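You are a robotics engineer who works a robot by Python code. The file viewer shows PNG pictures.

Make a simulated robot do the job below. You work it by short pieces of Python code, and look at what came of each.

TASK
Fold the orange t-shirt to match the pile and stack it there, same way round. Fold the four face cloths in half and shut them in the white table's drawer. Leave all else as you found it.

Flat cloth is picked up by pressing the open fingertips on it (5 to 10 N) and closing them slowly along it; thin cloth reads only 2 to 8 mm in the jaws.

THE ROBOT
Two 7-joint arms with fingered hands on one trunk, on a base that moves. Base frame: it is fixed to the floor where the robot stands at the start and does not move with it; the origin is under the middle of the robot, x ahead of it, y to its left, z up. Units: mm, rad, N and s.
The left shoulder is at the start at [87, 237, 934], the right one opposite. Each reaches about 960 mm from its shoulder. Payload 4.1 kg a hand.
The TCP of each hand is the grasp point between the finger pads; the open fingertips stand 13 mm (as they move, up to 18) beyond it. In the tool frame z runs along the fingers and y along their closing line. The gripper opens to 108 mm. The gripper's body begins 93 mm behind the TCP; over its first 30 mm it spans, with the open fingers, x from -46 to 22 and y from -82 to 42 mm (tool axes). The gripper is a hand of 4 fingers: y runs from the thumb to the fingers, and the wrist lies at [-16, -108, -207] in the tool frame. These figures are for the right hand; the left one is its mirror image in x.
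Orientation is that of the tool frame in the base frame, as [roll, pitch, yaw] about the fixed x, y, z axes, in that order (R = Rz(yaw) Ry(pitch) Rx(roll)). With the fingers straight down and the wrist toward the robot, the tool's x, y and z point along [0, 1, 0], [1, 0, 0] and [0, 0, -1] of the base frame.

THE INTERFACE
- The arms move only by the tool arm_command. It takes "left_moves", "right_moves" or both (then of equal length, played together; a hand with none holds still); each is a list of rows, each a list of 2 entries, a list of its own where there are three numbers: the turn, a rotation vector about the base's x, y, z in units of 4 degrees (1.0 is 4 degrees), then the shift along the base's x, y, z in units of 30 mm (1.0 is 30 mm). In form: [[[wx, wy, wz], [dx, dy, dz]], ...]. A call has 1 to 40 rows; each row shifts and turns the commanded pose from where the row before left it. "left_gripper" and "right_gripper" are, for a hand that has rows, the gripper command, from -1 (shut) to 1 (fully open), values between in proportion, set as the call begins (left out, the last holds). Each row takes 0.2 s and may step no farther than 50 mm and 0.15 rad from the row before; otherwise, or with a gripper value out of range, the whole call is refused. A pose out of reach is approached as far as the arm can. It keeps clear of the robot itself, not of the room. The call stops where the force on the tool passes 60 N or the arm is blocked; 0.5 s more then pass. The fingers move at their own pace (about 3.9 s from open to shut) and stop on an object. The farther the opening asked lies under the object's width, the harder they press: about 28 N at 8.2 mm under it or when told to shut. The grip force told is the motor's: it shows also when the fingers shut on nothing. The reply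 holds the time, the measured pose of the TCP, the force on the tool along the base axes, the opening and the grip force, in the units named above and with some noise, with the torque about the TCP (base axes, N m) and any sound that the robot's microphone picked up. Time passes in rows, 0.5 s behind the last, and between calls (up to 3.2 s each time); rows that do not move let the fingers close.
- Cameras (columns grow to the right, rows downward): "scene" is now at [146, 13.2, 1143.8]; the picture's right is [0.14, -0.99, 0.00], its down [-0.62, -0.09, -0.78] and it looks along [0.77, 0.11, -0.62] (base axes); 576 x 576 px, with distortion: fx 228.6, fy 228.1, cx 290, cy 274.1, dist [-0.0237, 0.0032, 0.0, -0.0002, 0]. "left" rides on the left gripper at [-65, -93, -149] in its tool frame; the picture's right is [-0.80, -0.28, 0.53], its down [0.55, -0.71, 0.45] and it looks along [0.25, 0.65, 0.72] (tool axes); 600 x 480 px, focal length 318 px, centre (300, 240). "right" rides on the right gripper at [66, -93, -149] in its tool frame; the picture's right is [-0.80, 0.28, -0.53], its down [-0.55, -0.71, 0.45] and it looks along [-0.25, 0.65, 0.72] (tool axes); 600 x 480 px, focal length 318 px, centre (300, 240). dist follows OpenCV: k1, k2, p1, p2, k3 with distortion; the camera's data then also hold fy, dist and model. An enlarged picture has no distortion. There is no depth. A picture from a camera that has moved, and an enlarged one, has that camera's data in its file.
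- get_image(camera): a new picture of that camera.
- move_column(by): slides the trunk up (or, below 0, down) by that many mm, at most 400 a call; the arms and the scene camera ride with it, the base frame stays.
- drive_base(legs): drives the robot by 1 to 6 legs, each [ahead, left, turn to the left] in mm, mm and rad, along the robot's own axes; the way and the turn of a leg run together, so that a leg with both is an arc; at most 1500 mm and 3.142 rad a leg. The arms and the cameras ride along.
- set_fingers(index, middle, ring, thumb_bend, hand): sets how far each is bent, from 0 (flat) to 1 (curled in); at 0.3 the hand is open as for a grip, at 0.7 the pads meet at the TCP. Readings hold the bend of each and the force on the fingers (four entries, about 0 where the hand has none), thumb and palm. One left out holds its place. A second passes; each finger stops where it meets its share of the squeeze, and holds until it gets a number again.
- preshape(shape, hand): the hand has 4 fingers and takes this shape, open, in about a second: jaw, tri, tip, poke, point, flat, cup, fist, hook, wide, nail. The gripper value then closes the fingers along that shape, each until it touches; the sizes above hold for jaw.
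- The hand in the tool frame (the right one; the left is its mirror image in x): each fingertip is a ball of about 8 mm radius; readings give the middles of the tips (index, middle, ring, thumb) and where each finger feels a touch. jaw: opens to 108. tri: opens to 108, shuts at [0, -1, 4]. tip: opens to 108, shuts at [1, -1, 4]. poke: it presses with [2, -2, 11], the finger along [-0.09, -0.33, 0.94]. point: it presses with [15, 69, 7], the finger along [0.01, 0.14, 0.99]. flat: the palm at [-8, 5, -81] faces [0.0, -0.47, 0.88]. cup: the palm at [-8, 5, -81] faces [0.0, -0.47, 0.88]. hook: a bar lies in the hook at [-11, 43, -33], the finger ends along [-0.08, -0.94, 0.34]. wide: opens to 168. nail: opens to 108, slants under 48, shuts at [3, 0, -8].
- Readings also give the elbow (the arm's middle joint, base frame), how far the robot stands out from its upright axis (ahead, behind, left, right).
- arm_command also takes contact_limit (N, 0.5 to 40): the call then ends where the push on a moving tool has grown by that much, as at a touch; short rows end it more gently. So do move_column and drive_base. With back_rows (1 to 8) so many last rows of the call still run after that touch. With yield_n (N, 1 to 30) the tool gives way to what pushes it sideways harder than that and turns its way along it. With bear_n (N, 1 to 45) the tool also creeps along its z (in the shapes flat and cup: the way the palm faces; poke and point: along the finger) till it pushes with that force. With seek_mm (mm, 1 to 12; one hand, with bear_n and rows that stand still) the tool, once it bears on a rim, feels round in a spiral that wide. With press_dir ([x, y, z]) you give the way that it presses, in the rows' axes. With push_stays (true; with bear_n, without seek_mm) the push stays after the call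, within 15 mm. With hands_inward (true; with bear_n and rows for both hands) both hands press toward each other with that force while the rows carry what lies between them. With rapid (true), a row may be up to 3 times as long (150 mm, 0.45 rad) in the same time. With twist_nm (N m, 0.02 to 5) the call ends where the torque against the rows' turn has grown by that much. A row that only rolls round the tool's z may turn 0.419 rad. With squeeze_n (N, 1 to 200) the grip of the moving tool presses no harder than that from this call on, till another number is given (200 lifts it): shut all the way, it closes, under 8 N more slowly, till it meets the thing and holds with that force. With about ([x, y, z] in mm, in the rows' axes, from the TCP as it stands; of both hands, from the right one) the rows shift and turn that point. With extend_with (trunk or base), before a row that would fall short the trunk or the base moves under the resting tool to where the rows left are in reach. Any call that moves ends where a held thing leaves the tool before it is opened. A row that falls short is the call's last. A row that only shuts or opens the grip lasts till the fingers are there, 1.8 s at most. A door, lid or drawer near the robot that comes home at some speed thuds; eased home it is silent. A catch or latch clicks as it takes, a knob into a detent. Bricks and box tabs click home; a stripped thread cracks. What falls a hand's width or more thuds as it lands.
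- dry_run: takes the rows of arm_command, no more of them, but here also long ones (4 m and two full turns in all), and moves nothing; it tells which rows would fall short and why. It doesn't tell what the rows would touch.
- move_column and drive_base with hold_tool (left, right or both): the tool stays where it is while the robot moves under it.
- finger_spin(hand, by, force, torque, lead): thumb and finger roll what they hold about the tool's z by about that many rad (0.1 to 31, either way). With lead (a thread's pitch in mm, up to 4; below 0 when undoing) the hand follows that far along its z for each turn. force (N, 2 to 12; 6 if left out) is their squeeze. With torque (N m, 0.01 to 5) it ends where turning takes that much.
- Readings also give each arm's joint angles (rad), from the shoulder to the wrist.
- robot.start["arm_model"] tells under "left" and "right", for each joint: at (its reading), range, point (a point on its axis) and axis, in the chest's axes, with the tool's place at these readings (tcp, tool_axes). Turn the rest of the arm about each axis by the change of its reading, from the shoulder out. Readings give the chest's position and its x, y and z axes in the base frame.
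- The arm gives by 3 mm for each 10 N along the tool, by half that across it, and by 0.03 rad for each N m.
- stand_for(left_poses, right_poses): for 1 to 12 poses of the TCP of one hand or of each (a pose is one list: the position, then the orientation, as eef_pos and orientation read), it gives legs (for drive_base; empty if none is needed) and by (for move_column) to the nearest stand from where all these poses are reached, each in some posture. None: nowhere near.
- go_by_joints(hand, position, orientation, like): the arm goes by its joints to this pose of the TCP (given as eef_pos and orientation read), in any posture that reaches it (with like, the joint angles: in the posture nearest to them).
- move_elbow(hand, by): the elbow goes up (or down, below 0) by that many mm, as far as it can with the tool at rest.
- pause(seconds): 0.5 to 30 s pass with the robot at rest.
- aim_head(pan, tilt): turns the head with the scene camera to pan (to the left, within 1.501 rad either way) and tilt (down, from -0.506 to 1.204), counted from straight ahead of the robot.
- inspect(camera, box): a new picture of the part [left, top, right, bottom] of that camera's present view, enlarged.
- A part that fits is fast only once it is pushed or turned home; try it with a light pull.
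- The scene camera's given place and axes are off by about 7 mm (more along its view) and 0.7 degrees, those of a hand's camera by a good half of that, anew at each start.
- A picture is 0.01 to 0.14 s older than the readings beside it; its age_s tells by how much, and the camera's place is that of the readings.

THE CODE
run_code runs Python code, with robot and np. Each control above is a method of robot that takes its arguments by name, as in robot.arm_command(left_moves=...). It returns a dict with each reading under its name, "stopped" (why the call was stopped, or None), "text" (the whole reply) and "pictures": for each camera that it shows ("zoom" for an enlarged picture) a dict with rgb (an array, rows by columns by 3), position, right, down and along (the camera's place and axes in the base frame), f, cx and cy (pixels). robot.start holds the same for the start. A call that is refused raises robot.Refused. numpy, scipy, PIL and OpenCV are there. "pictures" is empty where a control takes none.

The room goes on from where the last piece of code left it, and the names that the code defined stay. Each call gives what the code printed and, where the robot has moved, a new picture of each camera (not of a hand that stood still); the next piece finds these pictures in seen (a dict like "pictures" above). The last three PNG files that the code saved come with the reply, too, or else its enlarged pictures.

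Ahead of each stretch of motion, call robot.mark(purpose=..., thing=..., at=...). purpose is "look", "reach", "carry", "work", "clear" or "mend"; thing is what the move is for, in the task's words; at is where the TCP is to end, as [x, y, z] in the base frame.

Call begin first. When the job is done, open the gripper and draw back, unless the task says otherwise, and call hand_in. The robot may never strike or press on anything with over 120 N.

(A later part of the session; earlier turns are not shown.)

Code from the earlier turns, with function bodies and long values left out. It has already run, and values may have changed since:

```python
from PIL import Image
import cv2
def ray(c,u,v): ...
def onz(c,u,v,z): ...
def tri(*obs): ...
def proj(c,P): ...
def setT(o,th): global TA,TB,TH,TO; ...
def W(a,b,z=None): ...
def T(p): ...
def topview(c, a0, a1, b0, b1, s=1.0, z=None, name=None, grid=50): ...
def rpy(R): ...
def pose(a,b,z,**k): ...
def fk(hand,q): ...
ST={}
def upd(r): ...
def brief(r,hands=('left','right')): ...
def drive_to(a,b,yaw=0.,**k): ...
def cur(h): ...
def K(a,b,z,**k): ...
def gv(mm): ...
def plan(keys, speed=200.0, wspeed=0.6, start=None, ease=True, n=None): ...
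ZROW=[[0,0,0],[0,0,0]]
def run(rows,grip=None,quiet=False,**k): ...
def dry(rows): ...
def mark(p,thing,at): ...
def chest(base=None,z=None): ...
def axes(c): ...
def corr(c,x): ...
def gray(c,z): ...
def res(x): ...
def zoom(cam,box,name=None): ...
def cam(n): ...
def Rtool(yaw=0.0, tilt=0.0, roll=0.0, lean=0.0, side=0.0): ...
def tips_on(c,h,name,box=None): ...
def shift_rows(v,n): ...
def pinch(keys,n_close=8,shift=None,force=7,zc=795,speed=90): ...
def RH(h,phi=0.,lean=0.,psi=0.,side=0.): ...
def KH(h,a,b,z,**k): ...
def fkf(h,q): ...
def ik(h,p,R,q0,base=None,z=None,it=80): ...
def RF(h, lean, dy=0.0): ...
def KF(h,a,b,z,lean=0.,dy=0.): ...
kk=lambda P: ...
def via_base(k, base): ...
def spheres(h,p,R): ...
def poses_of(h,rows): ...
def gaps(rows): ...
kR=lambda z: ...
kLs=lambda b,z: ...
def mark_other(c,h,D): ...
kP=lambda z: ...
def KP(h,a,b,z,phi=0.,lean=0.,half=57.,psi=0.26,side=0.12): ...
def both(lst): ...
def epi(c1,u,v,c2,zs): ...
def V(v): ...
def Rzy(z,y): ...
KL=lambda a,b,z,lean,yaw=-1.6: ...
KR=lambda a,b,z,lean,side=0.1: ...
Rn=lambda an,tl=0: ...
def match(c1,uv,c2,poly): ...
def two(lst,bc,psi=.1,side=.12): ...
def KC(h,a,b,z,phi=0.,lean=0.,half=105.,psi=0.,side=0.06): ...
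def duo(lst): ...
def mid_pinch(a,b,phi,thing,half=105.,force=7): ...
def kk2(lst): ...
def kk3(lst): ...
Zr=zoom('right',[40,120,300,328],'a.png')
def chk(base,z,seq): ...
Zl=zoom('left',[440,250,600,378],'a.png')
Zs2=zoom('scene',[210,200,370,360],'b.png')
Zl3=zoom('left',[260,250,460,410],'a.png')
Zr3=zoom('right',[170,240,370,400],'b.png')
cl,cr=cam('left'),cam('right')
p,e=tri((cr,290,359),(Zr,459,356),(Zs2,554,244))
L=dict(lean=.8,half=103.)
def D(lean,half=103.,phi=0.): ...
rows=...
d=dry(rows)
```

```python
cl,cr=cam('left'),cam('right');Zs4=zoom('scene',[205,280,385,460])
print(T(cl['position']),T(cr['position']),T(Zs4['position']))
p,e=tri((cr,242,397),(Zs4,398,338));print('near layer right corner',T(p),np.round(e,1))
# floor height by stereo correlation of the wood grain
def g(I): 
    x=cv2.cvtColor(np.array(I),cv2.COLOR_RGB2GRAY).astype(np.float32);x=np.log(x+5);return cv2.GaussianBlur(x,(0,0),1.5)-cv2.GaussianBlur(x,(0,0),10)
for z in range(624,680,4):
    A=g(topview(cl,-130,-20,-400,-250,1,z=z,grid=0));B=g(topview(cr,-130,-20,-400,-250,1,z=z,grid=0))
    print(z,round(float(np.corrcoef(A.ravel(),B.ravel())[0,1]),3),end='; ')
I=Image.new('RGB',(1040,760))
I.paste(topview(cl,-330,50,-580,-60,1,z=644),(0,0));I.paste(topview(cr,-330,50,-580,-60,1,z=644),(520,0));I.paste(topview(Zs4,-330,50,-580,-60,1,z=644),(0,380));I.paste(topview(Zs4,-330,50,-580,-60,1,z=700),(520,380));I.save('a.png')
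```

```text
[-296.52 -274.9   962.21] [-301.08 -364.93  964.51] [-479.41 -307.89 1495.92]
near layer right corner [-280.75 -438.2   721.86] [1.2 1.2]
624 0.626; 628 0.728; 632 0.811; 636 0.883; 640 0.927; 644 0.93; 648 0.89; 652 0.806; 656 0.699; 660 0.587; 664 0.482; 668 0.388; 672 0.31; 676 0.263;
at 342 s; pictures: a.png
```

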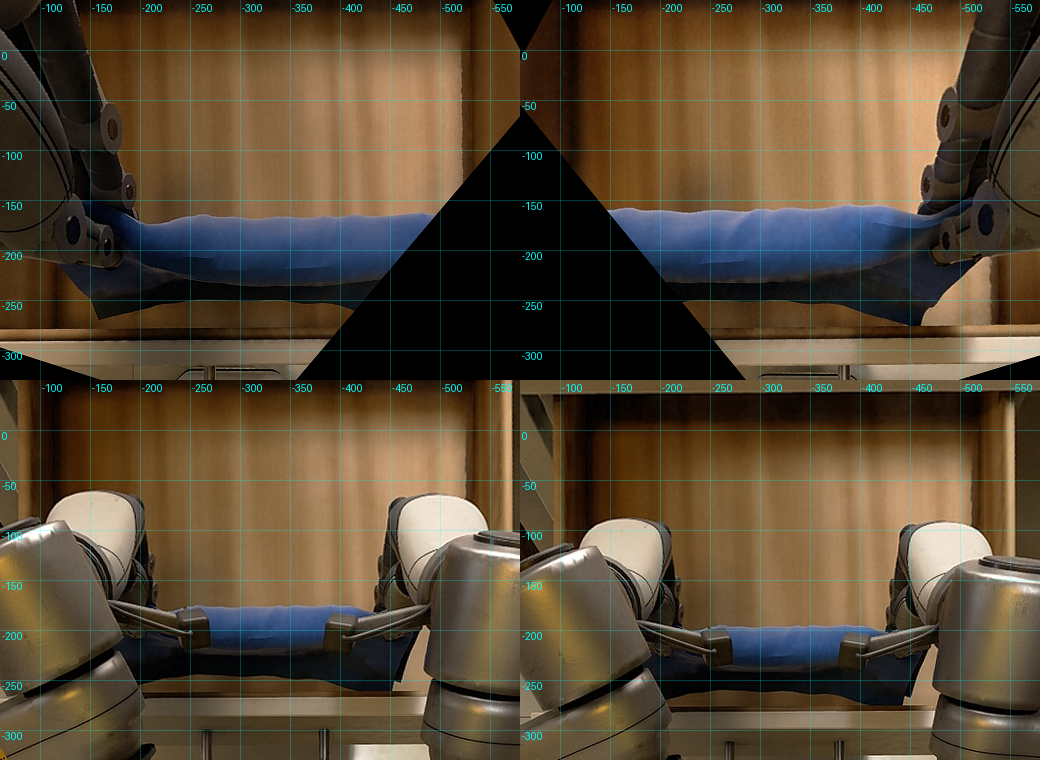

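```python
A=zoom('left',[240,280,440,440],'a.png');B=zoom('right',[150,280,350,440],'b.png');C=zoom('scene',[250,345,340,400],'c.png')
# edge in the middle
for u,v in[(440,332),(490,305),(540,272),(590,259)]:
    o,d=ray(cl,u,v);print((u,v),[T(o+d*(z-o[2])/d[2]).round() for z in(680,700,720)])
```

```text
(440, 332) [array([-259., -278.,  680.]), array([-262., -278.,  700.]), array([-265., -278.,  720.])]
(490, 305) [array([-258., -321.,  680.]), array([-261., -318.,  700.]), array([-264., -314.,  720.])]
(540, 272) [array([-254., -364.,  680.]), array([-257., -357.,  700.]), array([-260., -351.,  720.])]
(590, 259) [array([-262., -394.,  680.]), array([-264., -386.,  700.]), array([-266., -377.,  720.])]
at 342 s; pictures: a.png, b.png, c.png
```

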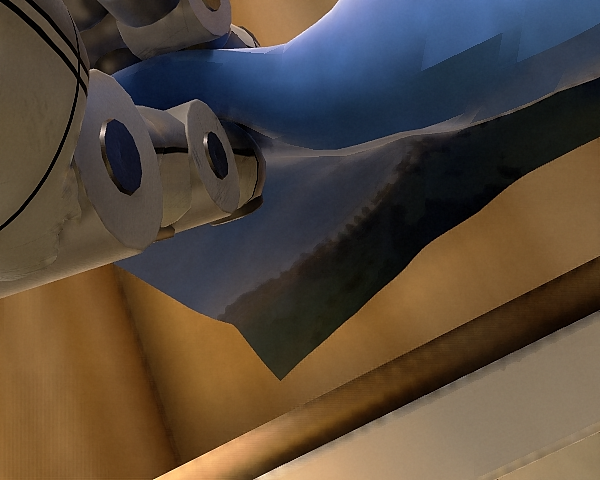

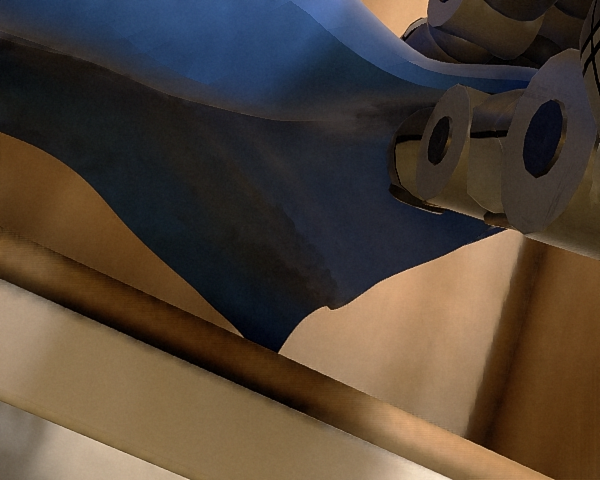

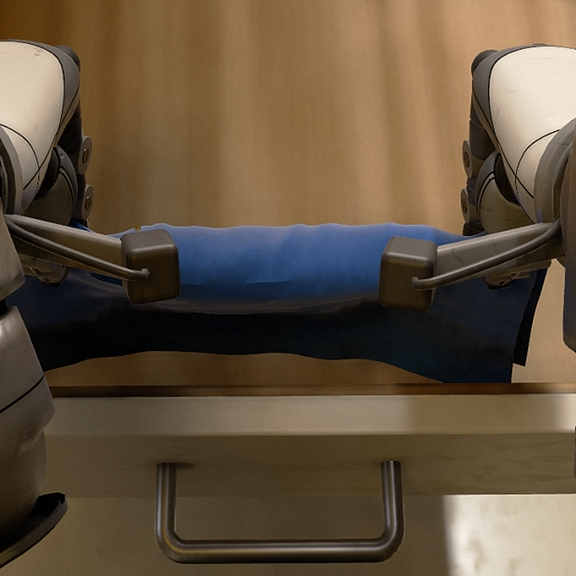

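```python
ZF=642.
rows=plan(duo([(-217,-322,762,D(-.2)),(-185,-322,721,D(-.3)),(-150,-322,681,D(-.4)),(-124,-322,664,D(-.45))]),speed=95,wspeed=.4);d=dry(rows);gaps(rows)
if 'every row' in d['text']:
    r=run(rows)
    zoom('scene',[230,290,360,420],'c.png')
```

```text
DRY: every row is in reach
left fingertips at the last pose, as now bent (base frame): [[470.0, 118.0, 660.0], [464.0, 134.0, 658.0], [457.0, 152.0, 663.0], [453.0, 121.0, 667.0]]
right fingertips at the last pose, as now bent (base frame): [[539.0, -58.0, 660.0], [546.0, -72.0, 659.0], [552.0, -89.0, 662.0], [528.0, -69.0, 667.0]]
min gap 45 at 0 lowest body z 669 at 11
t=344.8 stopped=None
 left: T[-124.47 -219.79  664.7 ] F[1.3, 1.3, 1.6] w=0.0 gf=15.1 ff=[0.1, 0.0, 0.0, 0.0, 0.0, 0.0] elbT[-389.44   26.34  964.  ]
 right: T[-123.97 -424.91  663.3 ] F[-1.1, 2.0, -0.6] w=0.0 gf=14.8 ff=[0.0, 0.0, 0.0, 0.0, 0.1, 0.0] elbT[-336.57 -702.15 1016.  ]
  >> ["left joints allow a turn about the tool's z of: [1.92, -0.873]", "right joints allow a turn about the tool's z of: [1.047, -1.745]"]
at 345 s; pictures: scene, right, left, c.png
```

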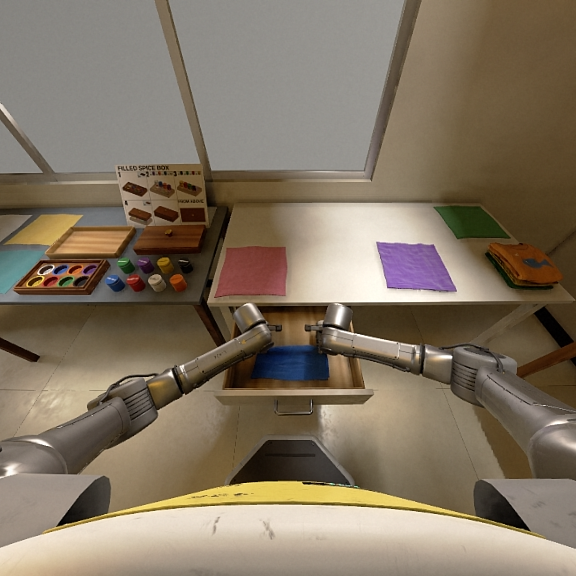

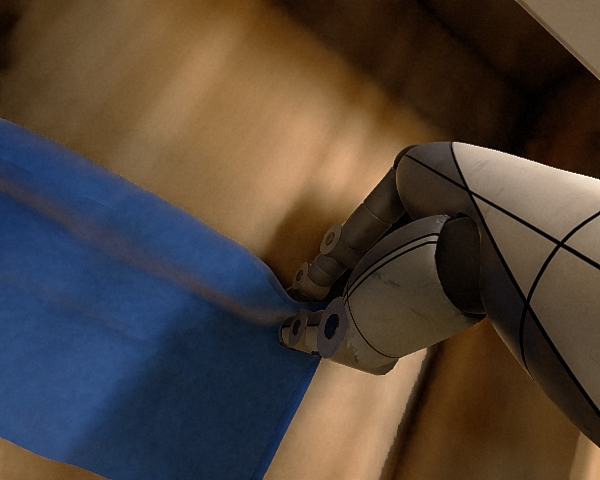

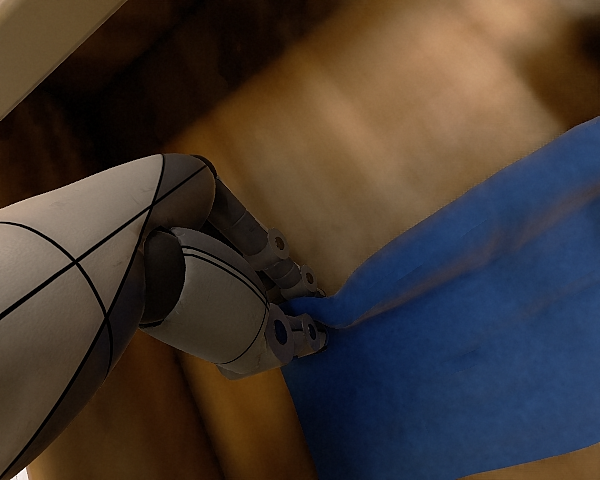

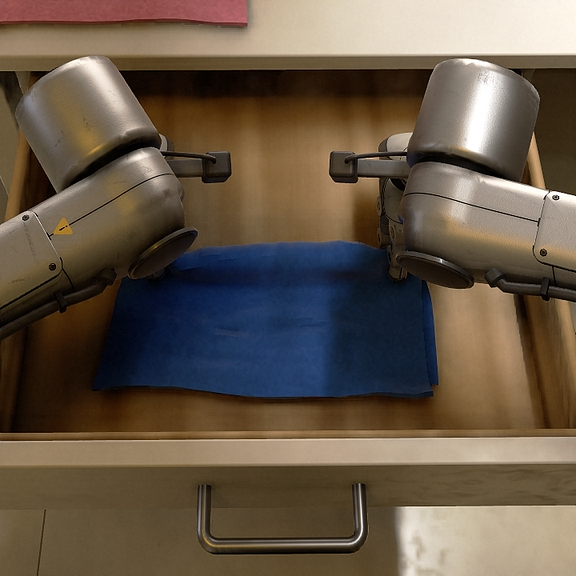

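```python
Zred=zoom('scene',[205,225,300,320])
topview(Zred,-20,340,30,-340,1,z=785,grid=0) if False else None
I=topview(Zred,-20,340,-340,30,2.,z=785,name='a.png')
def quad(c,a0,a1,b0,b1,test,z=785):
    I=np.array(topview(c,a0,a1,b0,b1,1.,z=z,grid=0));hsv=cv2.cvtColor(I,cv2.COLOR_RGB2HSV).astype(int)
    m=test(hsv,I.astype(int)).astype(np.uint8);m=cv2.morphologyEx(m,cv2.MORPH_OPEN,np.ones((3,3)))
    n,l,s,_=cv2.connectedComponentsWithStats(m);m=(l==1+np.argmax(s[1:,4]))
    y,x=np.nonzero(m);P=np.c_[a1-y,b1-x].astype(float);cen=P.mean(0)
    cs={nm:P[np.argmax((P-cen)@np.array(d))] for nm,d in dict(NL=(-1,1),NR=(-1,-1),FL=(1,1),FR=(1,-1)).items()}
    print('centre',cen.round(1),'area',len(P),cs)
    for db in(135,120,105,60,0,-60,-105,-120,-135):
        k=np.abs(P[:,1]-cen[1]-db)<3
        if k.any():print(db,P[k,0].min(),P[k,0].max(),(P[k,0].min()+P[k,0].max())/2)
    k=np.abs(P[:,0]-cen[0])<8;print('mid b range',P[k,1].min(),P[k,1].max())
    return cen,cs
quad(Zred,-20,340,-340,10,lambda hsv,I:(I[...,0]>I[...,1]*1.45)&(hsv[...,2]>60))
```

```text
centre [ 165.4 -162.4] area 74353 {'NL': array([ 19., -27.]), 'NR': array([  28., -296.]), 'FL': array([297., -23.]), 'FR': array([ 304., -292.])}
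135 18.0 297.0 157.5
120 19.0 296.0 157.5
105 22.0 297.0 159.5
60 29.0 302.0 165.5
0 29.0 308.0 168.5
-60 31.0 302.0 166.5
-105 28.0 302.0 165.0
-120 28.0 303.0 165.5
-135 27.0 268.0 147.5
mid b range -301.0 -28.0
at 345 s; pictures: a.png
```

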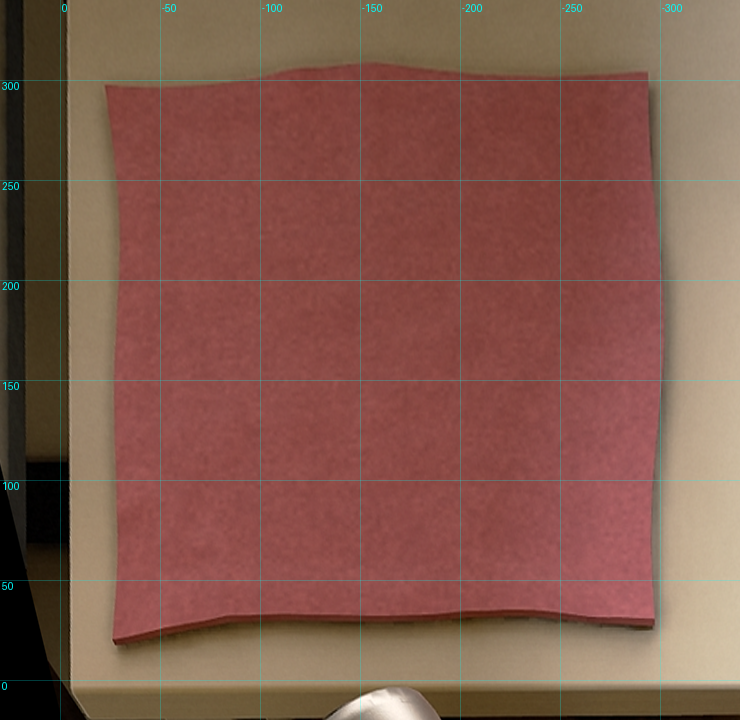

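```python
def release_rows(a,b,z,lean,rest,half=103.,speed=170):
    k1=duo([(a+5,b,z+9,D(lean,half))])
    r1=plan(k1,n=6,ease=False,speed=10)
    r2=plan(duo([(a+15,b,z+46,D(lean+.13,half))]+rest),start={h:k1[h][0] for h in k1},speed=speed)
    return r1,r2
RED=(154.5,-162.5,.028)
r1,r2=release_rows(-124,-322,664,-.45,[(-112,-320,790,D(-.12)),(-50,-275,850,D(0)),(100,-180,858,D(0,105,.02)),(RED[0],RED[1],826,D(0,105,RED[2]))])
rows={h:r1[h]+r2[h] for h in r1};d=dry(rows);gaps(rows)
if 'every row' in d['text']:
    mark('clear','blue face cloth',KC('right',-112,-320,790,**D(-.12))[0])
    n=6+5
    r=run({h:rows[h] for h in rows},grip=52)
    zoom('scene',[230,290,360,420],'c.png')
```

```text
DRY: every row is in reach
left fingertips at the last pose, as now bent (base frame): [[670.0, 371.0, 822.0], [664.0, 387.0, 820.0], [655.0, 404.0, 824.0], [651.0, 373.0, 821.0]]
right fingertips at the last pose, as now bent (base frame): [[745.0, 192.0, 823.0], [751.0, 178.0, 822.0], [758.0, 160.0, 825.0], [733.0, 180.0, 822.0]]
min gap 45 at 12 lowest body z 669 at 0
t=350.3 stopped=None
 left: T[151.46 -56.93 824.5 ] F[-0.9, 0.2, 2.0] w=51.3 gf=0.0 ff=[0.0, 0.1, 0.0, 0.0, 0.0, 0.1] elbT[-282.85   79.09 1062.  ]
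 right: T[ 157.77 -266.69  825.6 ] F[0.2, 0.9, -0.1] w=52.4 gf=0.0 ff=[0.0, 0.0, 0.1, 0.0, 0.0, 0.0] elbT[-212.86 -510.05 1104.  ]
  >> ["left joints allow a turn about the tool's z of: [1.047, -0.873]", "right joints allow a turn about the tool's z of: [0.524, -0.698]"]
at 350 s; pictures: scene, right, left, c.png
```

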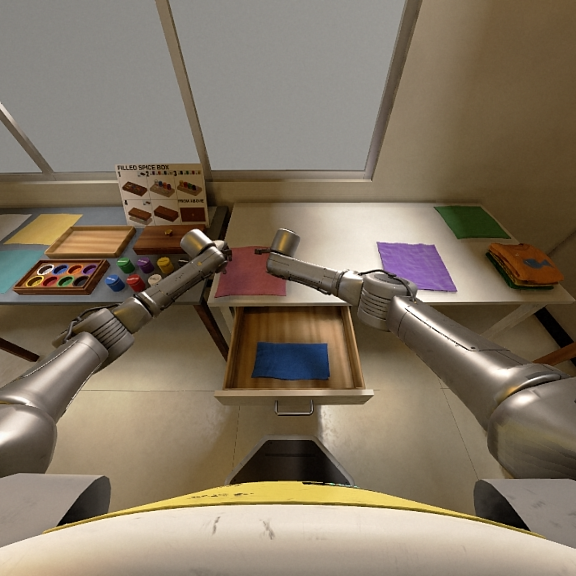

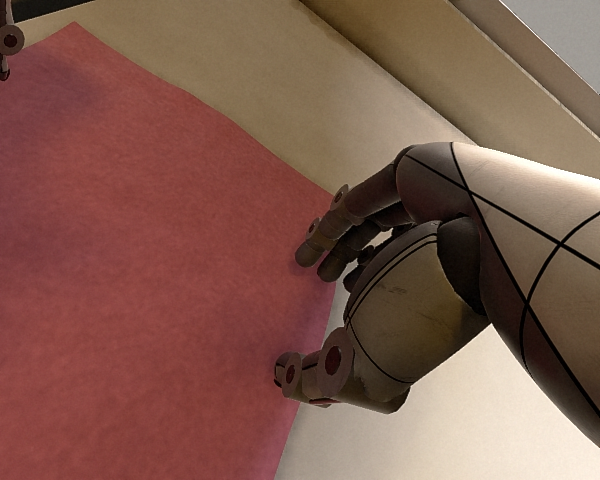

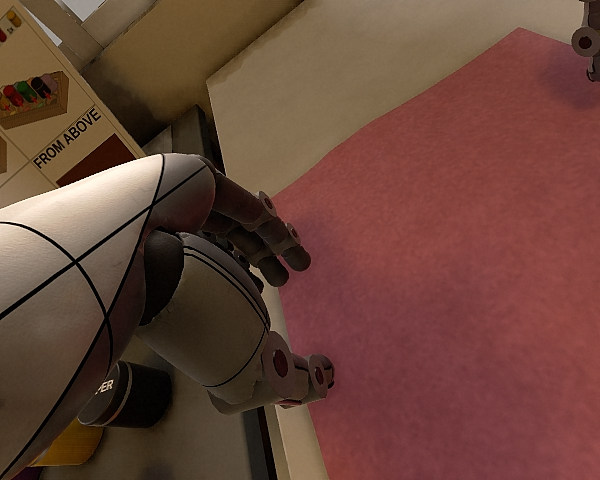

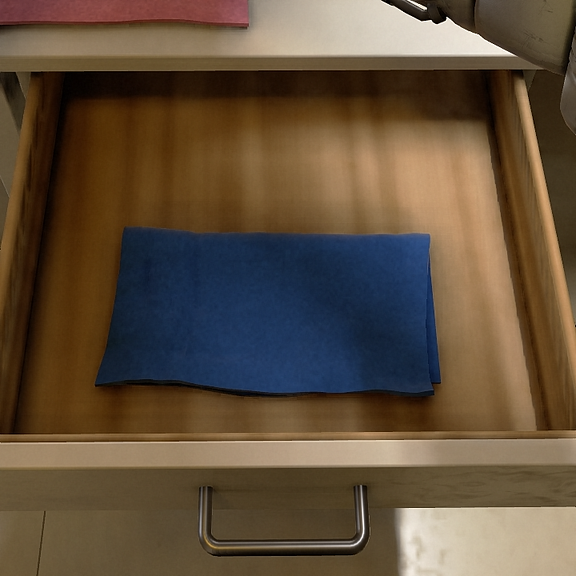

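```python
cl,cr=cam('left'),cam('right')
print('FL',T(onz(cr,76,21,786)),'FR',T(onz(cl,519,27,786)),'R edge',T(onz(cr,275,478,786)),T(onz(cr,334,290,786)),'L edge',T(onz(cl,327,478,786)),T(onz(cl,284,300,786)))
Zb=zoom('scene',[230,290,360,420])
topview(Zb,-310,20,-560,-80,1.8,z=654,name='a.png');
```

```text
FL [302.48 -14.9  786.  ] FR [ 301.16 -291.11  786.  ] R edge [  82.36 -299.7   786.  ] [ 210.26 -302.7   786.  ] L edge [ 78.5  -28.14 786.  ] [187.25 -31.9  786.  ]
at 350 s; pictures: a.png
```

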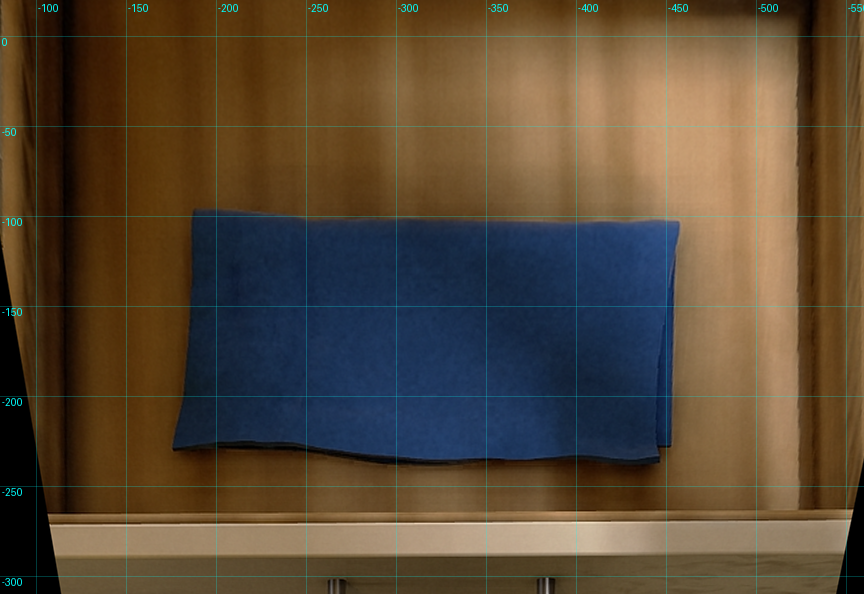

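```python
def pinch(a,b,phi,thing,half=105.,force=7):
    mark('reach',thing,KC('right',a,b,795,phi=phi,half=half)[0])
    rows=plan(duo([(a,b,796,dict(phi=phi,half=half))]),speed=70)
    d=dry(rows)
    if 'every row' not in d['text']: return None
    r=run(rows,quiet=True)
    r=run({h:[ZROW]*4 for h in('left','right')},bear_n=force)
    mark('work',thing,KC('right',a,b,795,phi=phi,half=half)[0])
    r=run({h:[ZROW]*11 for h in('left','right')},grip=0,bear_n=force,squeeze_n=15)
    print(ST['left_fingertips'],ST['right_fingertips']);return r
r=pinch(154.5,-165,.022,'red face cloth')
zoom('left',[200,200,450,400],'a.png');zoom('right',[150,200,400,400],'b.png');
```

```text
DRY: every row is in reach
left fingertips at the last pose, as now bent (base frame): [[702.0, 381.0, 792.0], [694.0, 399.0, 791.0], [688.0, 414.0, 794.0], [634.0, 366.0, 794.0]]
right fingertips at the last pose, as now bent (base frame): [[775.0, 203.0, 793.0], [781.0, 187.0, 792.0], [790.0, 169.0, 794.0], [717.0, 166.0, 794.0]]
  >> ["left joints allow a turn about the tool's z of: [1.047, -0.873]", "right joints allow a turn about the tool's z of: [0.349, -0.524]"]
t=353.0 stopped=None
 left: T[152.43 -60.21 794.8 ] F[-0.4, -0.2, 6.5] w=52.4 gf=0.1 ff=[0.0, 0.1, 0.1, 0.1, 0.0, 0.0] elbT[-282.37   63.87 1053.  ]
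 right: T[ 156.72 -270.46  795.2 ] F[-0.6, 1.5, 6.5] w=51.7 gf=0.0 ff=[0.1, 0.1, 0.1, 0.0, 0.0, 0.0] elbT[-220.68 -494.09 1096.  ]
  >> ["left joints allow a turn about the tool's z of: [0.873, -0.873]", "right joints allow a turn about the tool's z of: [0.349, -0.524]"]
t=358.3 stopped=None
 left: T[152.66 -61.27 795.4 ] F[-1.3, -2.6, 7.4] w=0.0 gf=15.3 ff=[0.0, 0.1, 0.0, 0.1, 0.0, 0.1] elbT[-281.81   62.57 1054.  ]
 right: T[ 156.33 -270.1   796.2 ] F[-1.2, 1.7, 6.9] w=0.0 gf=14.8 ff=[0.0, 0.1, 0.0, 0.0, 0.0, 0.0] elbT[-220.68 -494.09 1096.  ]
  >> ["left joints allow a turn about the tool's z of: [0.873, -0.873]", "right joints allow a turn about the tool's z of: [0.349, -0.524]"]
[[-8.4, 4.4, 5.5], [10.0, 4.3, 3.6], [27.0, -0.9, 0.9], [0.1, -12.5, 3.3]] [[6.6, 1.2, 4.3], [-11.7, 3.9, 4.8], [-26.5, -0.4, 0.9], [0.6, -13.1, 4.4]]
at 358 s; pictures: scene, right, left, a.png, b.png
```

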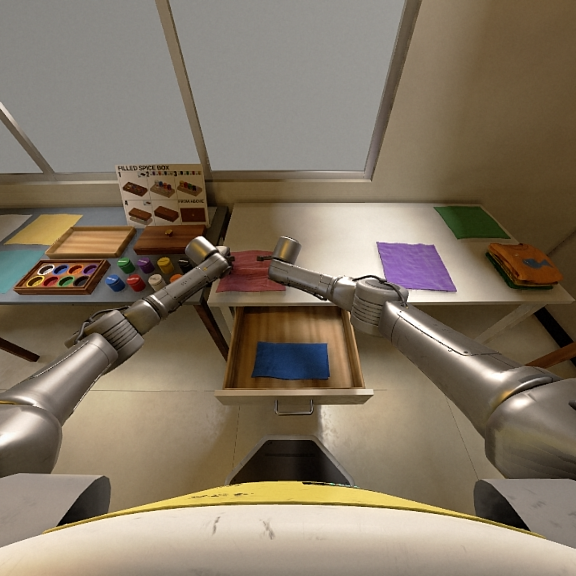

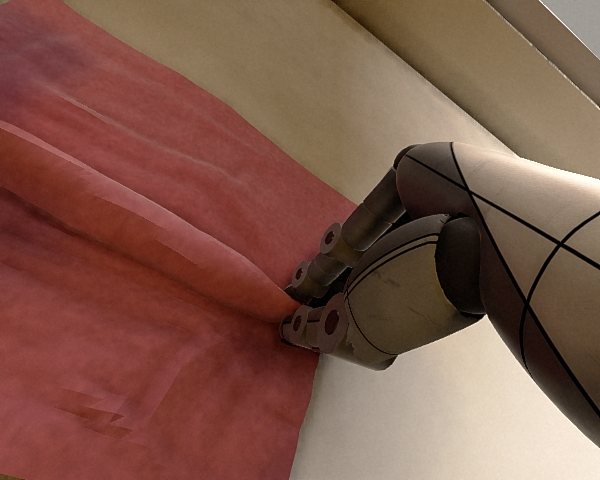

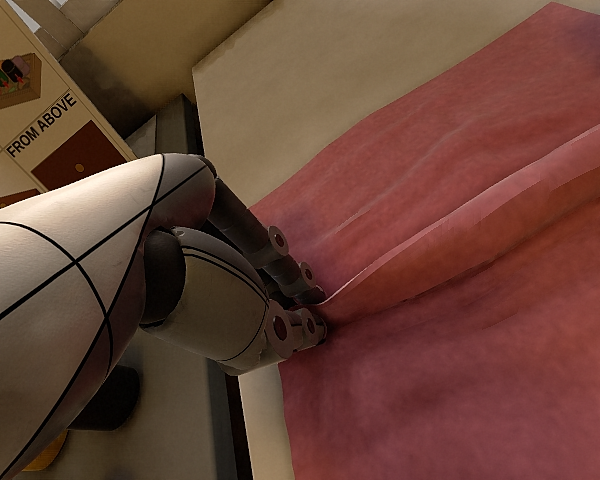

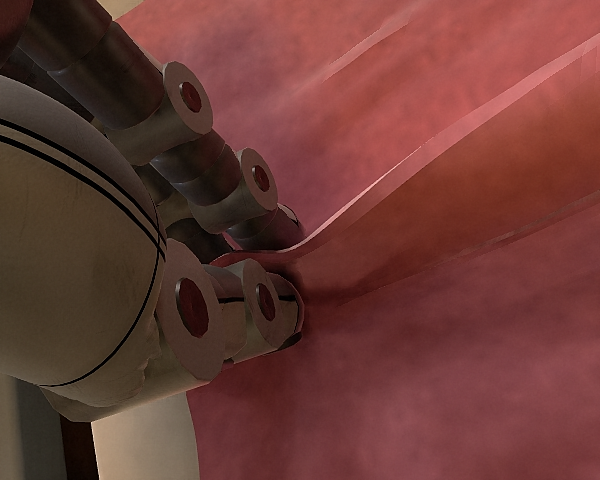

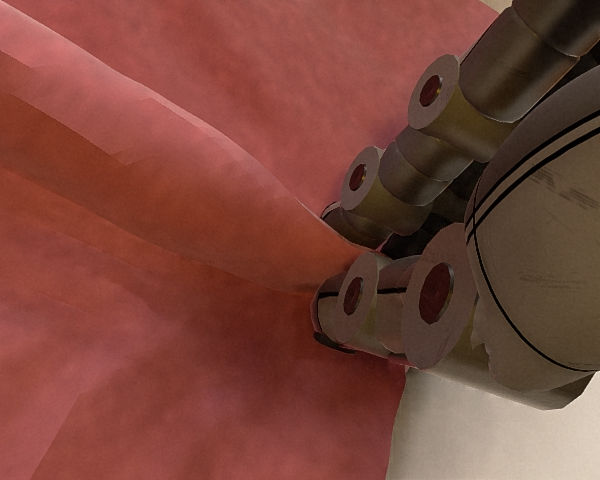

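```python
def D(lean,half=105.,phi=0.): return dict(lean=lean,half=half,phi=phi)
mark('work','red face cloth',KC('right',150,-168,935,**D(0))[0])
k1=duo([(154.5,-165,850,D(0,105,.022)),(150,-167,918,D(0,105,.02)),(110,-185,948,D(0,105,.01)),(-30,-265,946,D(0)),(-150,-312,885,D(-.04)),(-208,-318,815,D(-.12))])
rows=plan(k1,speed=150,wspeed=.5);d=dry(rows);gaps(rows)
if 'every row' in d['text']:
    r=run(rows)
    print(ST['left_fingertips'],ST['right_fingertips'])
    A=zoom('left',[240,280,440,440],'a.png');B=zoom('right',[150,280,350,440],'b.png');C=zoom('scene',[240,320,350,410],'c.png')
```

```text
DRY: every row is in reach
left fingertips at the last pose, as now bent (base frame): [[393.0, 97.0, 808.0], [387.0, 114.0, 807.0], [376.0, 128.0, 810.0], [375.0, 98.0, 810.0]]
right fingertips at the last pose, as now bent (base frame): [[463.0, -86.0, 808.0], [471.0, -102.0, 805.0], [473.0, -119.0, 809.0], [451.0, -98.0, 809.0]]
min gap 49 at 0 lowest body z 834 at 0
t=363.9 stopped=None
 left: T[-207.9  -212.33  812.8 ] F[0.0, 1.2, 2.3] w=0.0 gf=14.8 ff=[0.1, 0.0, 0.1, 0.0, 0.0, 0.1] elbT[-461.84  101.97  969.  ]
 right: T[-207.7  -423.14  811.1 ] F[0.5, 1.2, 0.0] w=0.0 gf=14.5 ff=[0.0, 0.1, 0.0, 0.0, 0.0, 0.0] elbT[-402.19 -770.96 1019.  ]
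  >> ["left joints allow a turn about the tool's z of: [5.76, -0.873]", "right joints allow a turn about the tool's z of: [0.698, -1.745]"]
[[-8.4, 4.4, 5.5], [10.0, 4.3, 3.6], [27.0, -0.9, 0.9], [0.1, -12.5, 3.3]] [[6.6, 1.2, 4.3], [-10.7, 4.2, 4.0], [-26.5, -0.4, 0.9], [0.6, -13.1, 4.4]]
at 365 s; pictures: scene, right, left, a.png, b.png, c.png
```

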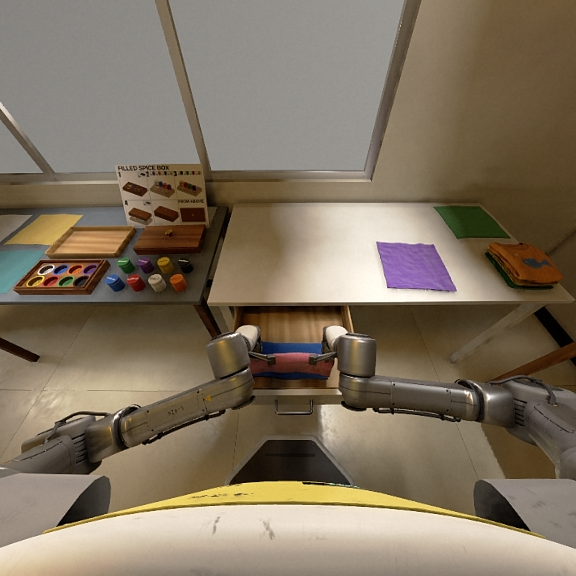

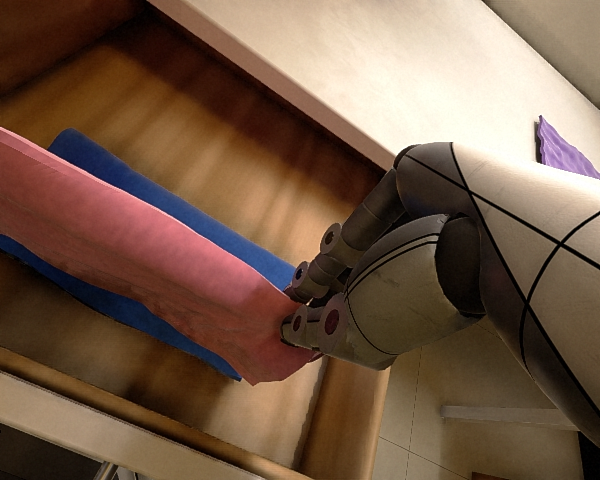

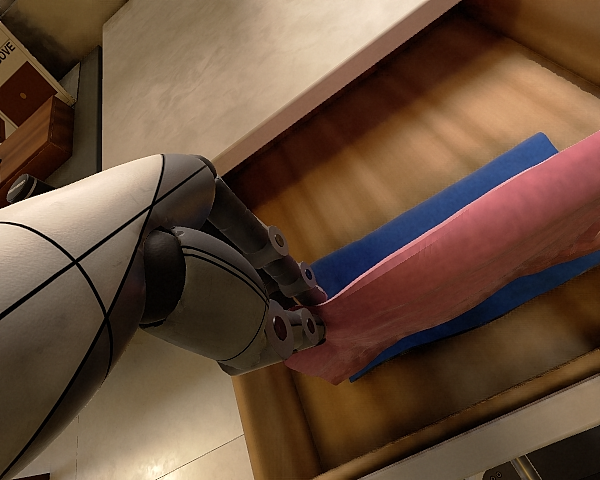

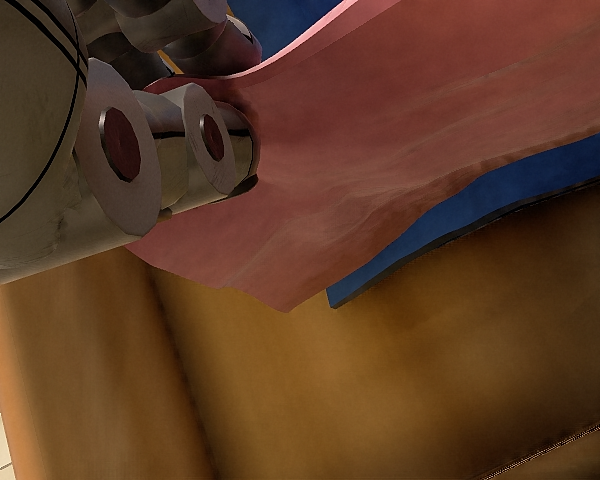

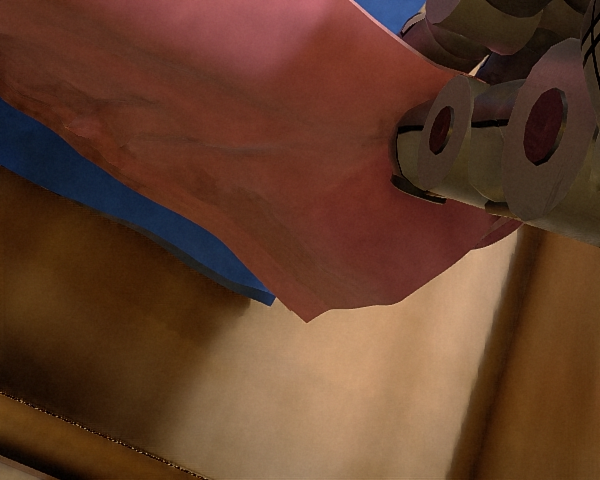

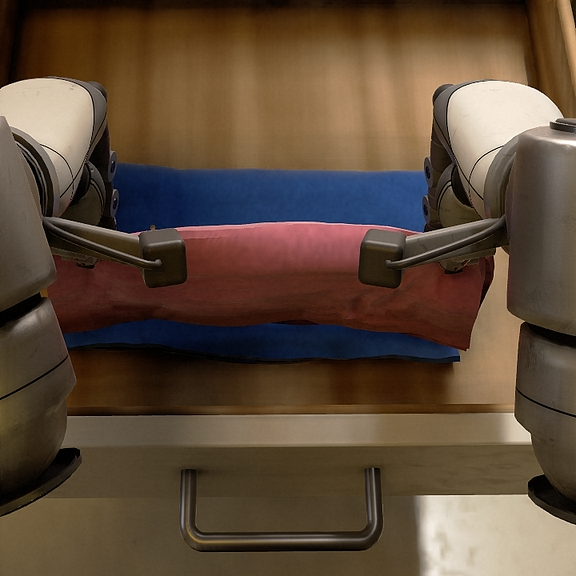

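```python
p,e=tri((B,307,322),(C,469,350));print(T(p),e)
for u,v in[(100,328),(200,321),(290,322),(380,331)]:
    print([T(onz(C,u,v,z)).round() for z in(690,705)])
for u,v in[(288,312),(480,172)]: print([T(onz(A,u,v,z)).round() for z in(690,705)])
p,e=tri((cam('left'),543,132),(Zb,430,234));print('blue far right',T(p),e)
p,e=tri((cam('right'),71,128),(Zb,124,227));print('blue far left',T(p),e)
p,e=tri((B,274,296),(Zb,433,390));print('blue near right',T(p),e)
```

```text
[-244.25 -445.47  706.21] [1.6431485392520389, 1.6431485392521168]
[array([-227., -208.,  690.]), array([-231., -210.,  705.])]
[array([-222., -273.,  690.]), array([-227., -274.,  705.])]
[array([-223., -332.,  690.]), array([-228., -331.,  705.])]
[array([-229., -390.,  690.]), array([-233., -389.,  705.])]
[array([-230., -175.,  690.]), array([-232., -180.,  705.])]
[array([-220., -242.,  690.]), array([-223., -243.,  705.])]
blue far right [-105.66 -457.26  658.26] [0.621886467964469, 0.6218864679645026]
blue far left [-104.78 -189.78  671.62] [0.06872129983543107, 0.06872129983538537]
blue near right [-235.99 -445.06  666.31] [1.399766517113273, 1.3997665171132982]
at 365 s; pictures: none, as the robot has not moved
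```

```python
mark('carry','red face cloth',KC('right',-112,-319,680,**D(-.38))[0])
rows=plan(duo([(-210,-319,789,D(-.17)),(-178,-319,745,D(-.27)),(-140,-319,700,D(-.36)),(-112,-319,680,D(-.38))]),speed=95,wspeed=.4);d=dry(rows);gaps(rows)
if 'every row' in d['text']:
    r=run(rows)
    zoom('scene',[230,290,360,420],'c.png')
```

```text
DRY: every row is in reach
left fingertips at the last pose, as now bent (base frame): [[481.0, 130.0, 674.0], [476.0, 147.0, 674.0], [466.0, 161.0, 677.0], [465.0, 132.0, 680.0]]
right fingertips at the last pose, as now bent (base frame): [[551.0, -52.0, 676.0], [559.0, -69.0, 674.0], [562.0, -85.0, 678.0], [541.0, -64.0, 681.0]]
min gap 49 at 6 lowest body z 689 at 11
t=367.4 stopped=None
 left: T[-112.05 -214.13  679.8 ] F[0.9, -0.1, 0.8] w=0.0 gf=14.7 ff=[0.0, 0.0, 0.0, 0.0, 0.0, 0.0] elbT[-378.82   47.96  976.  ]
 right: T[-112.09 -423.65  680.1 ] F[-0.9, 0.3, 0.5] w=0.0 gf=14.6 ff=[0.0, 0.1, 0.1, 0.1, 0.0, 0.1] elbT[-340.05 -708.31 1015.  ]
  >> ["left joints allow a turn about the tool's z of: [2.094, -0.873]", "right joints allow a turn about the tool's z of: [1.047, -0.873]"]
at 367 s; pictures: scene, right, left, c.png
```

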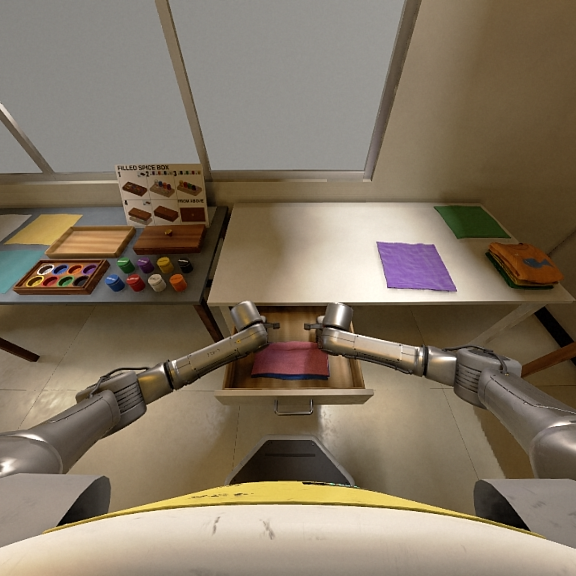

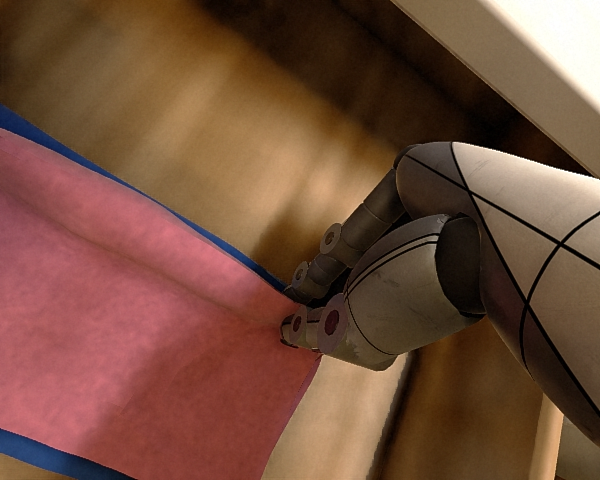

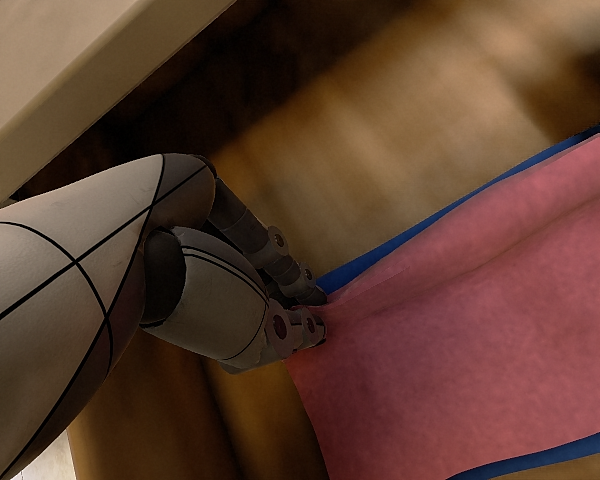

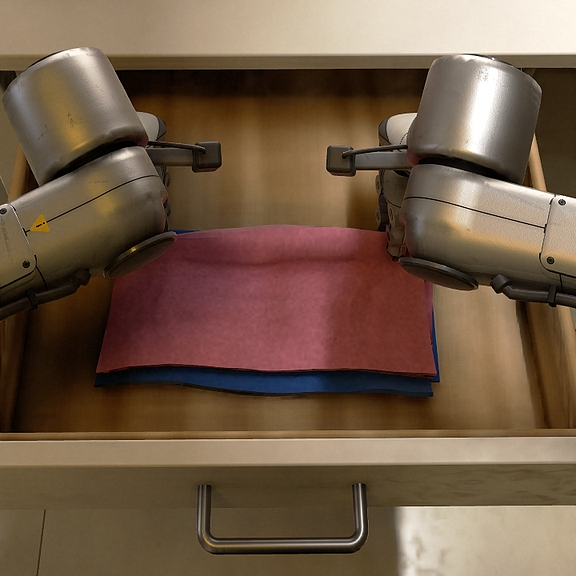

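```python
Zpu2=zoom('scene',[365,220,465,320])
I=topview(Zpu2,20,390,-1020,-640,2.,z=786,name='a.png')
quad(Zpu2,20,390,-1020,-640,lambda hsv,I:(I[...,2]>I[...,1]*1.2)&(hsv[...,2]>60),z=786)
print(T(ST['chest position']))
```

```text
centre [ 192.8 -844.1] area 74280 {'NL': array([  63., -696.]), 'NR': array([  50., -968.]), 'FL': array([ 341., -723.]), 'FR': array([ 323., -989.])}
135 64.0 240.0 152.0
120 63.0 341.0 202.0
105 61.0 337.0 199.0
60 61.0 332.0 196.5
0 58.0 330.0 194.0
-60 54.0 325.0 189.5
-105 49.0 321.0 185.0
-120 49.0 320.0 184.5
-135 138.0 322.0 230.0
mid b range -981.0 -709.0
[-617.03 -313.55 1299.  ]
at 367 s; pictures: a.png
```

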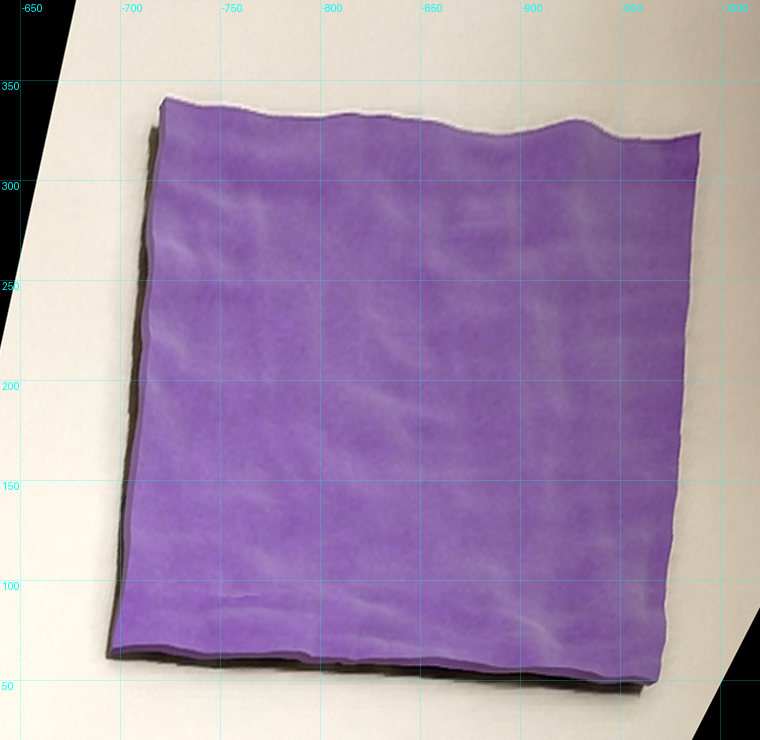

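```python
PU=(184.5,-845.5,-.072);BASE=(-572,-825,0)
k1=duo([(-107,-319,689,D(-.38))]);r1=plan(k1,n=6,ease=False,speed=10)
k2=duo([(-98,-319,726,D(-.25)),(-108,-319,795,D(-.1)),(-40,-322,848,D(0))])
for h in k2:k2[h].append(via_base(KC(h,PU[0],PU[1],842,**D(0,105,PU[2])),BASE))
r2=plan(k2,start={h:k1[h][0] for h in k1},speed=170)
rows={h:r1[h]+r2[h] for h in r1};d=dry(rows);gaps(rows)
if 'every row' in d['text']:
    mark('clear','red face cloth',k2['right'][-1][0])
    r=run(rows,grip=52)
    Zst=zoom('scene',[230,290,360,420],'c.png')
    if not r['stopped']:
        mark('reach','purple face cloth',KC('right',PU[0],PU[1],795,**D(0,105,PU[2]))[0])
        r=drive_to(*BASE);brief(r)
```

```text
DRY: every row is in reach
left fingertips at the last pose, as now bent (base frame): [[729.0, 206.0, 837.0], [725.0, 224.0, 837.0], [715.0, 238.0, 839.0], [711.0, 209.0, 838.0]]
right fingertips at the last pose, as now bent (base frame): [[785.0, 19.0, 839.0], [792.0, 3.0, 838.0], [793.0, -14.0, 840.0], [771.0, 8.0, 838.0]]
min gap 49 at 0 lowest body z 690 at 0
t=371.9 stopped=None
 left: T[ 144.98 -233.    842.5 ] F[-0.2, -0.5, 2.0] w=51.3 gf=0.0 ff=[0.0, 0.1, 0.0, 0.0, 0.1, 0.1] elbT[-246.25   -2.91 1065.  ]
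 right: T[ 130.02 -442.48  842.7 ] F[-0.9, 0.3, 0.4] w=51.7 gf=0.0 ff=[0.0, 0.0, 0.0, 0.0, 0.1, 0.0] elbT[-244.45 -678.11 1093.  ]
  >> ["left joints allow a turn about the tool's z of: [1.222, -0.873]", "right joints allow a turn about the tool's z of: [1.047, -0.873]"]
base T [-575.03 -815.15    0.  ] yaw -0.006 None
t=375.0 stopped=None
 left: T[ 190.4  -730.24  842.  ] F[1.0, 0.7, 0.8] w=51.3 gf=0.0 ff=[0.0, 0.1, 0.0, 0.0, 0.1, 0.0] elbT[-201.12 -501.76 1064.  ]
 right: T[ 174.99 -940.08  842.6 ] F[-0.4, 0.1, 0.6] w=51.7 gf=0.1 ff=[0.0, 0.0, 0.1, 0.1, 0.0, 0.0] elbT[ -198.76 -1178.24  1092.  ]
at 375 s; pictures: scene, right, left, c.png
```

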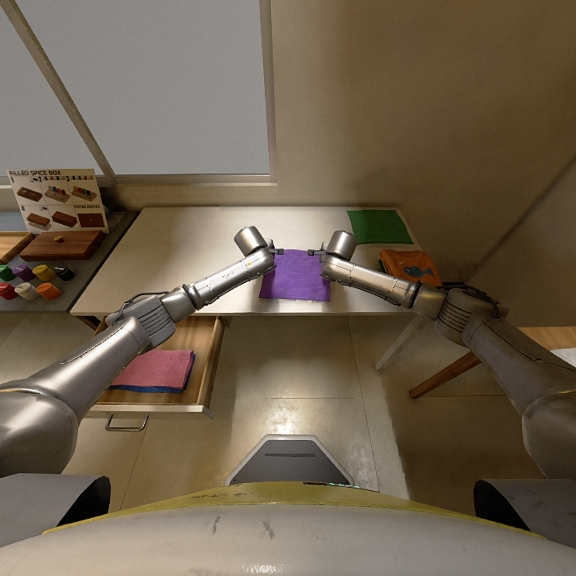

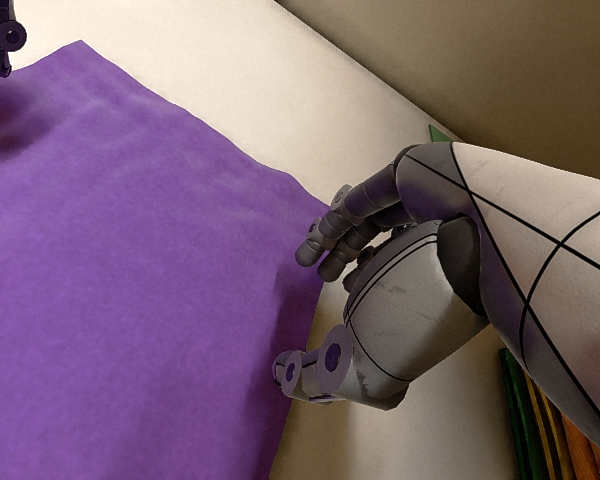

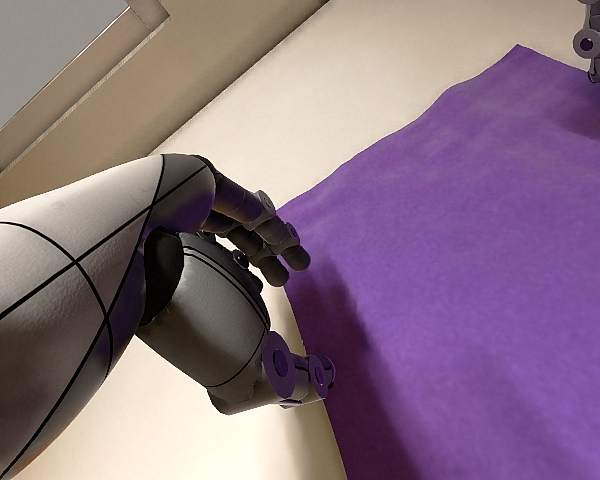

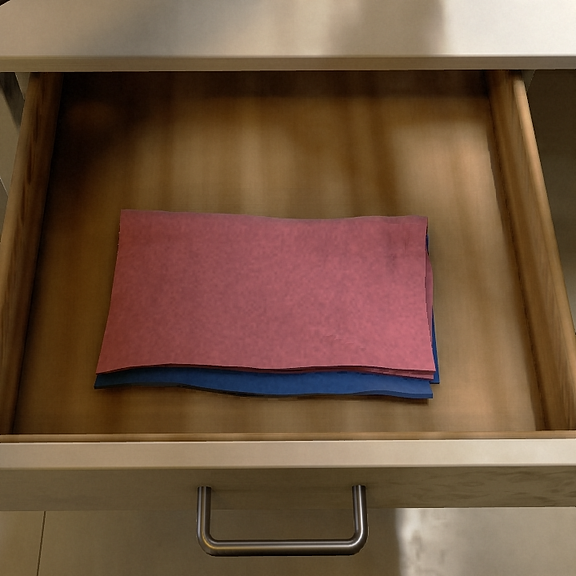

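```python
cl,cr=cam('left'),cam('right')
print('FL',T(onz(cr,80,40,788)),'FR',T(onz(cl,517,44,788)),'R edge',T(onz(cr,269,478,788)),T(onz(cr,322,288,788)),'L edge',T(onz(cl,347,478,788)),T(onz(cl,291,305,788)))
Zp=zoom('scene',[250,230,340,320]);topview(Zp,20,390,-1020,-640,2.,z=788,name='a.png')
quad(Zp,20,390,-1020,-640,lambda hsv,I:(I[...,2]>I[...,1]*1.2)&(hsv[...,2]>60),z=788)
Zst2=zoom('scene',[100,320,210,430],'b.png')
Zg0=zoom('scene',[335,190,445,300],'c.png')
```

```text
FL [ 342.33 -706.22  788.  ] FR [ 319.6  -979.84  788.  ] R edge [  96.39 -969.35  788.  ] [ 230.07 -977.38  788.  ] L edge [ 118.12 -698.72  788.  ] [ 231.87 -706.9   788.  ]
centre [ 180.6 -842.7] area 53371 {'NL': array([  65., -737.]), 'NR': array([  52., -954.]), 'FL': array([ 303., -745.]), 'FR': array([ 295., -938.])}
120 118.0 124.0 121.0
105 63.0 209.0 136.0
60 60.0 329.0 194.5
0 57.0 327.0 192.0
-60 53.0 291.0 172.0
-105 51.0 247.0 149.0
mid b range -943.0 -741.0
at 375 s; pictures: a.png, b.png, c.png
```

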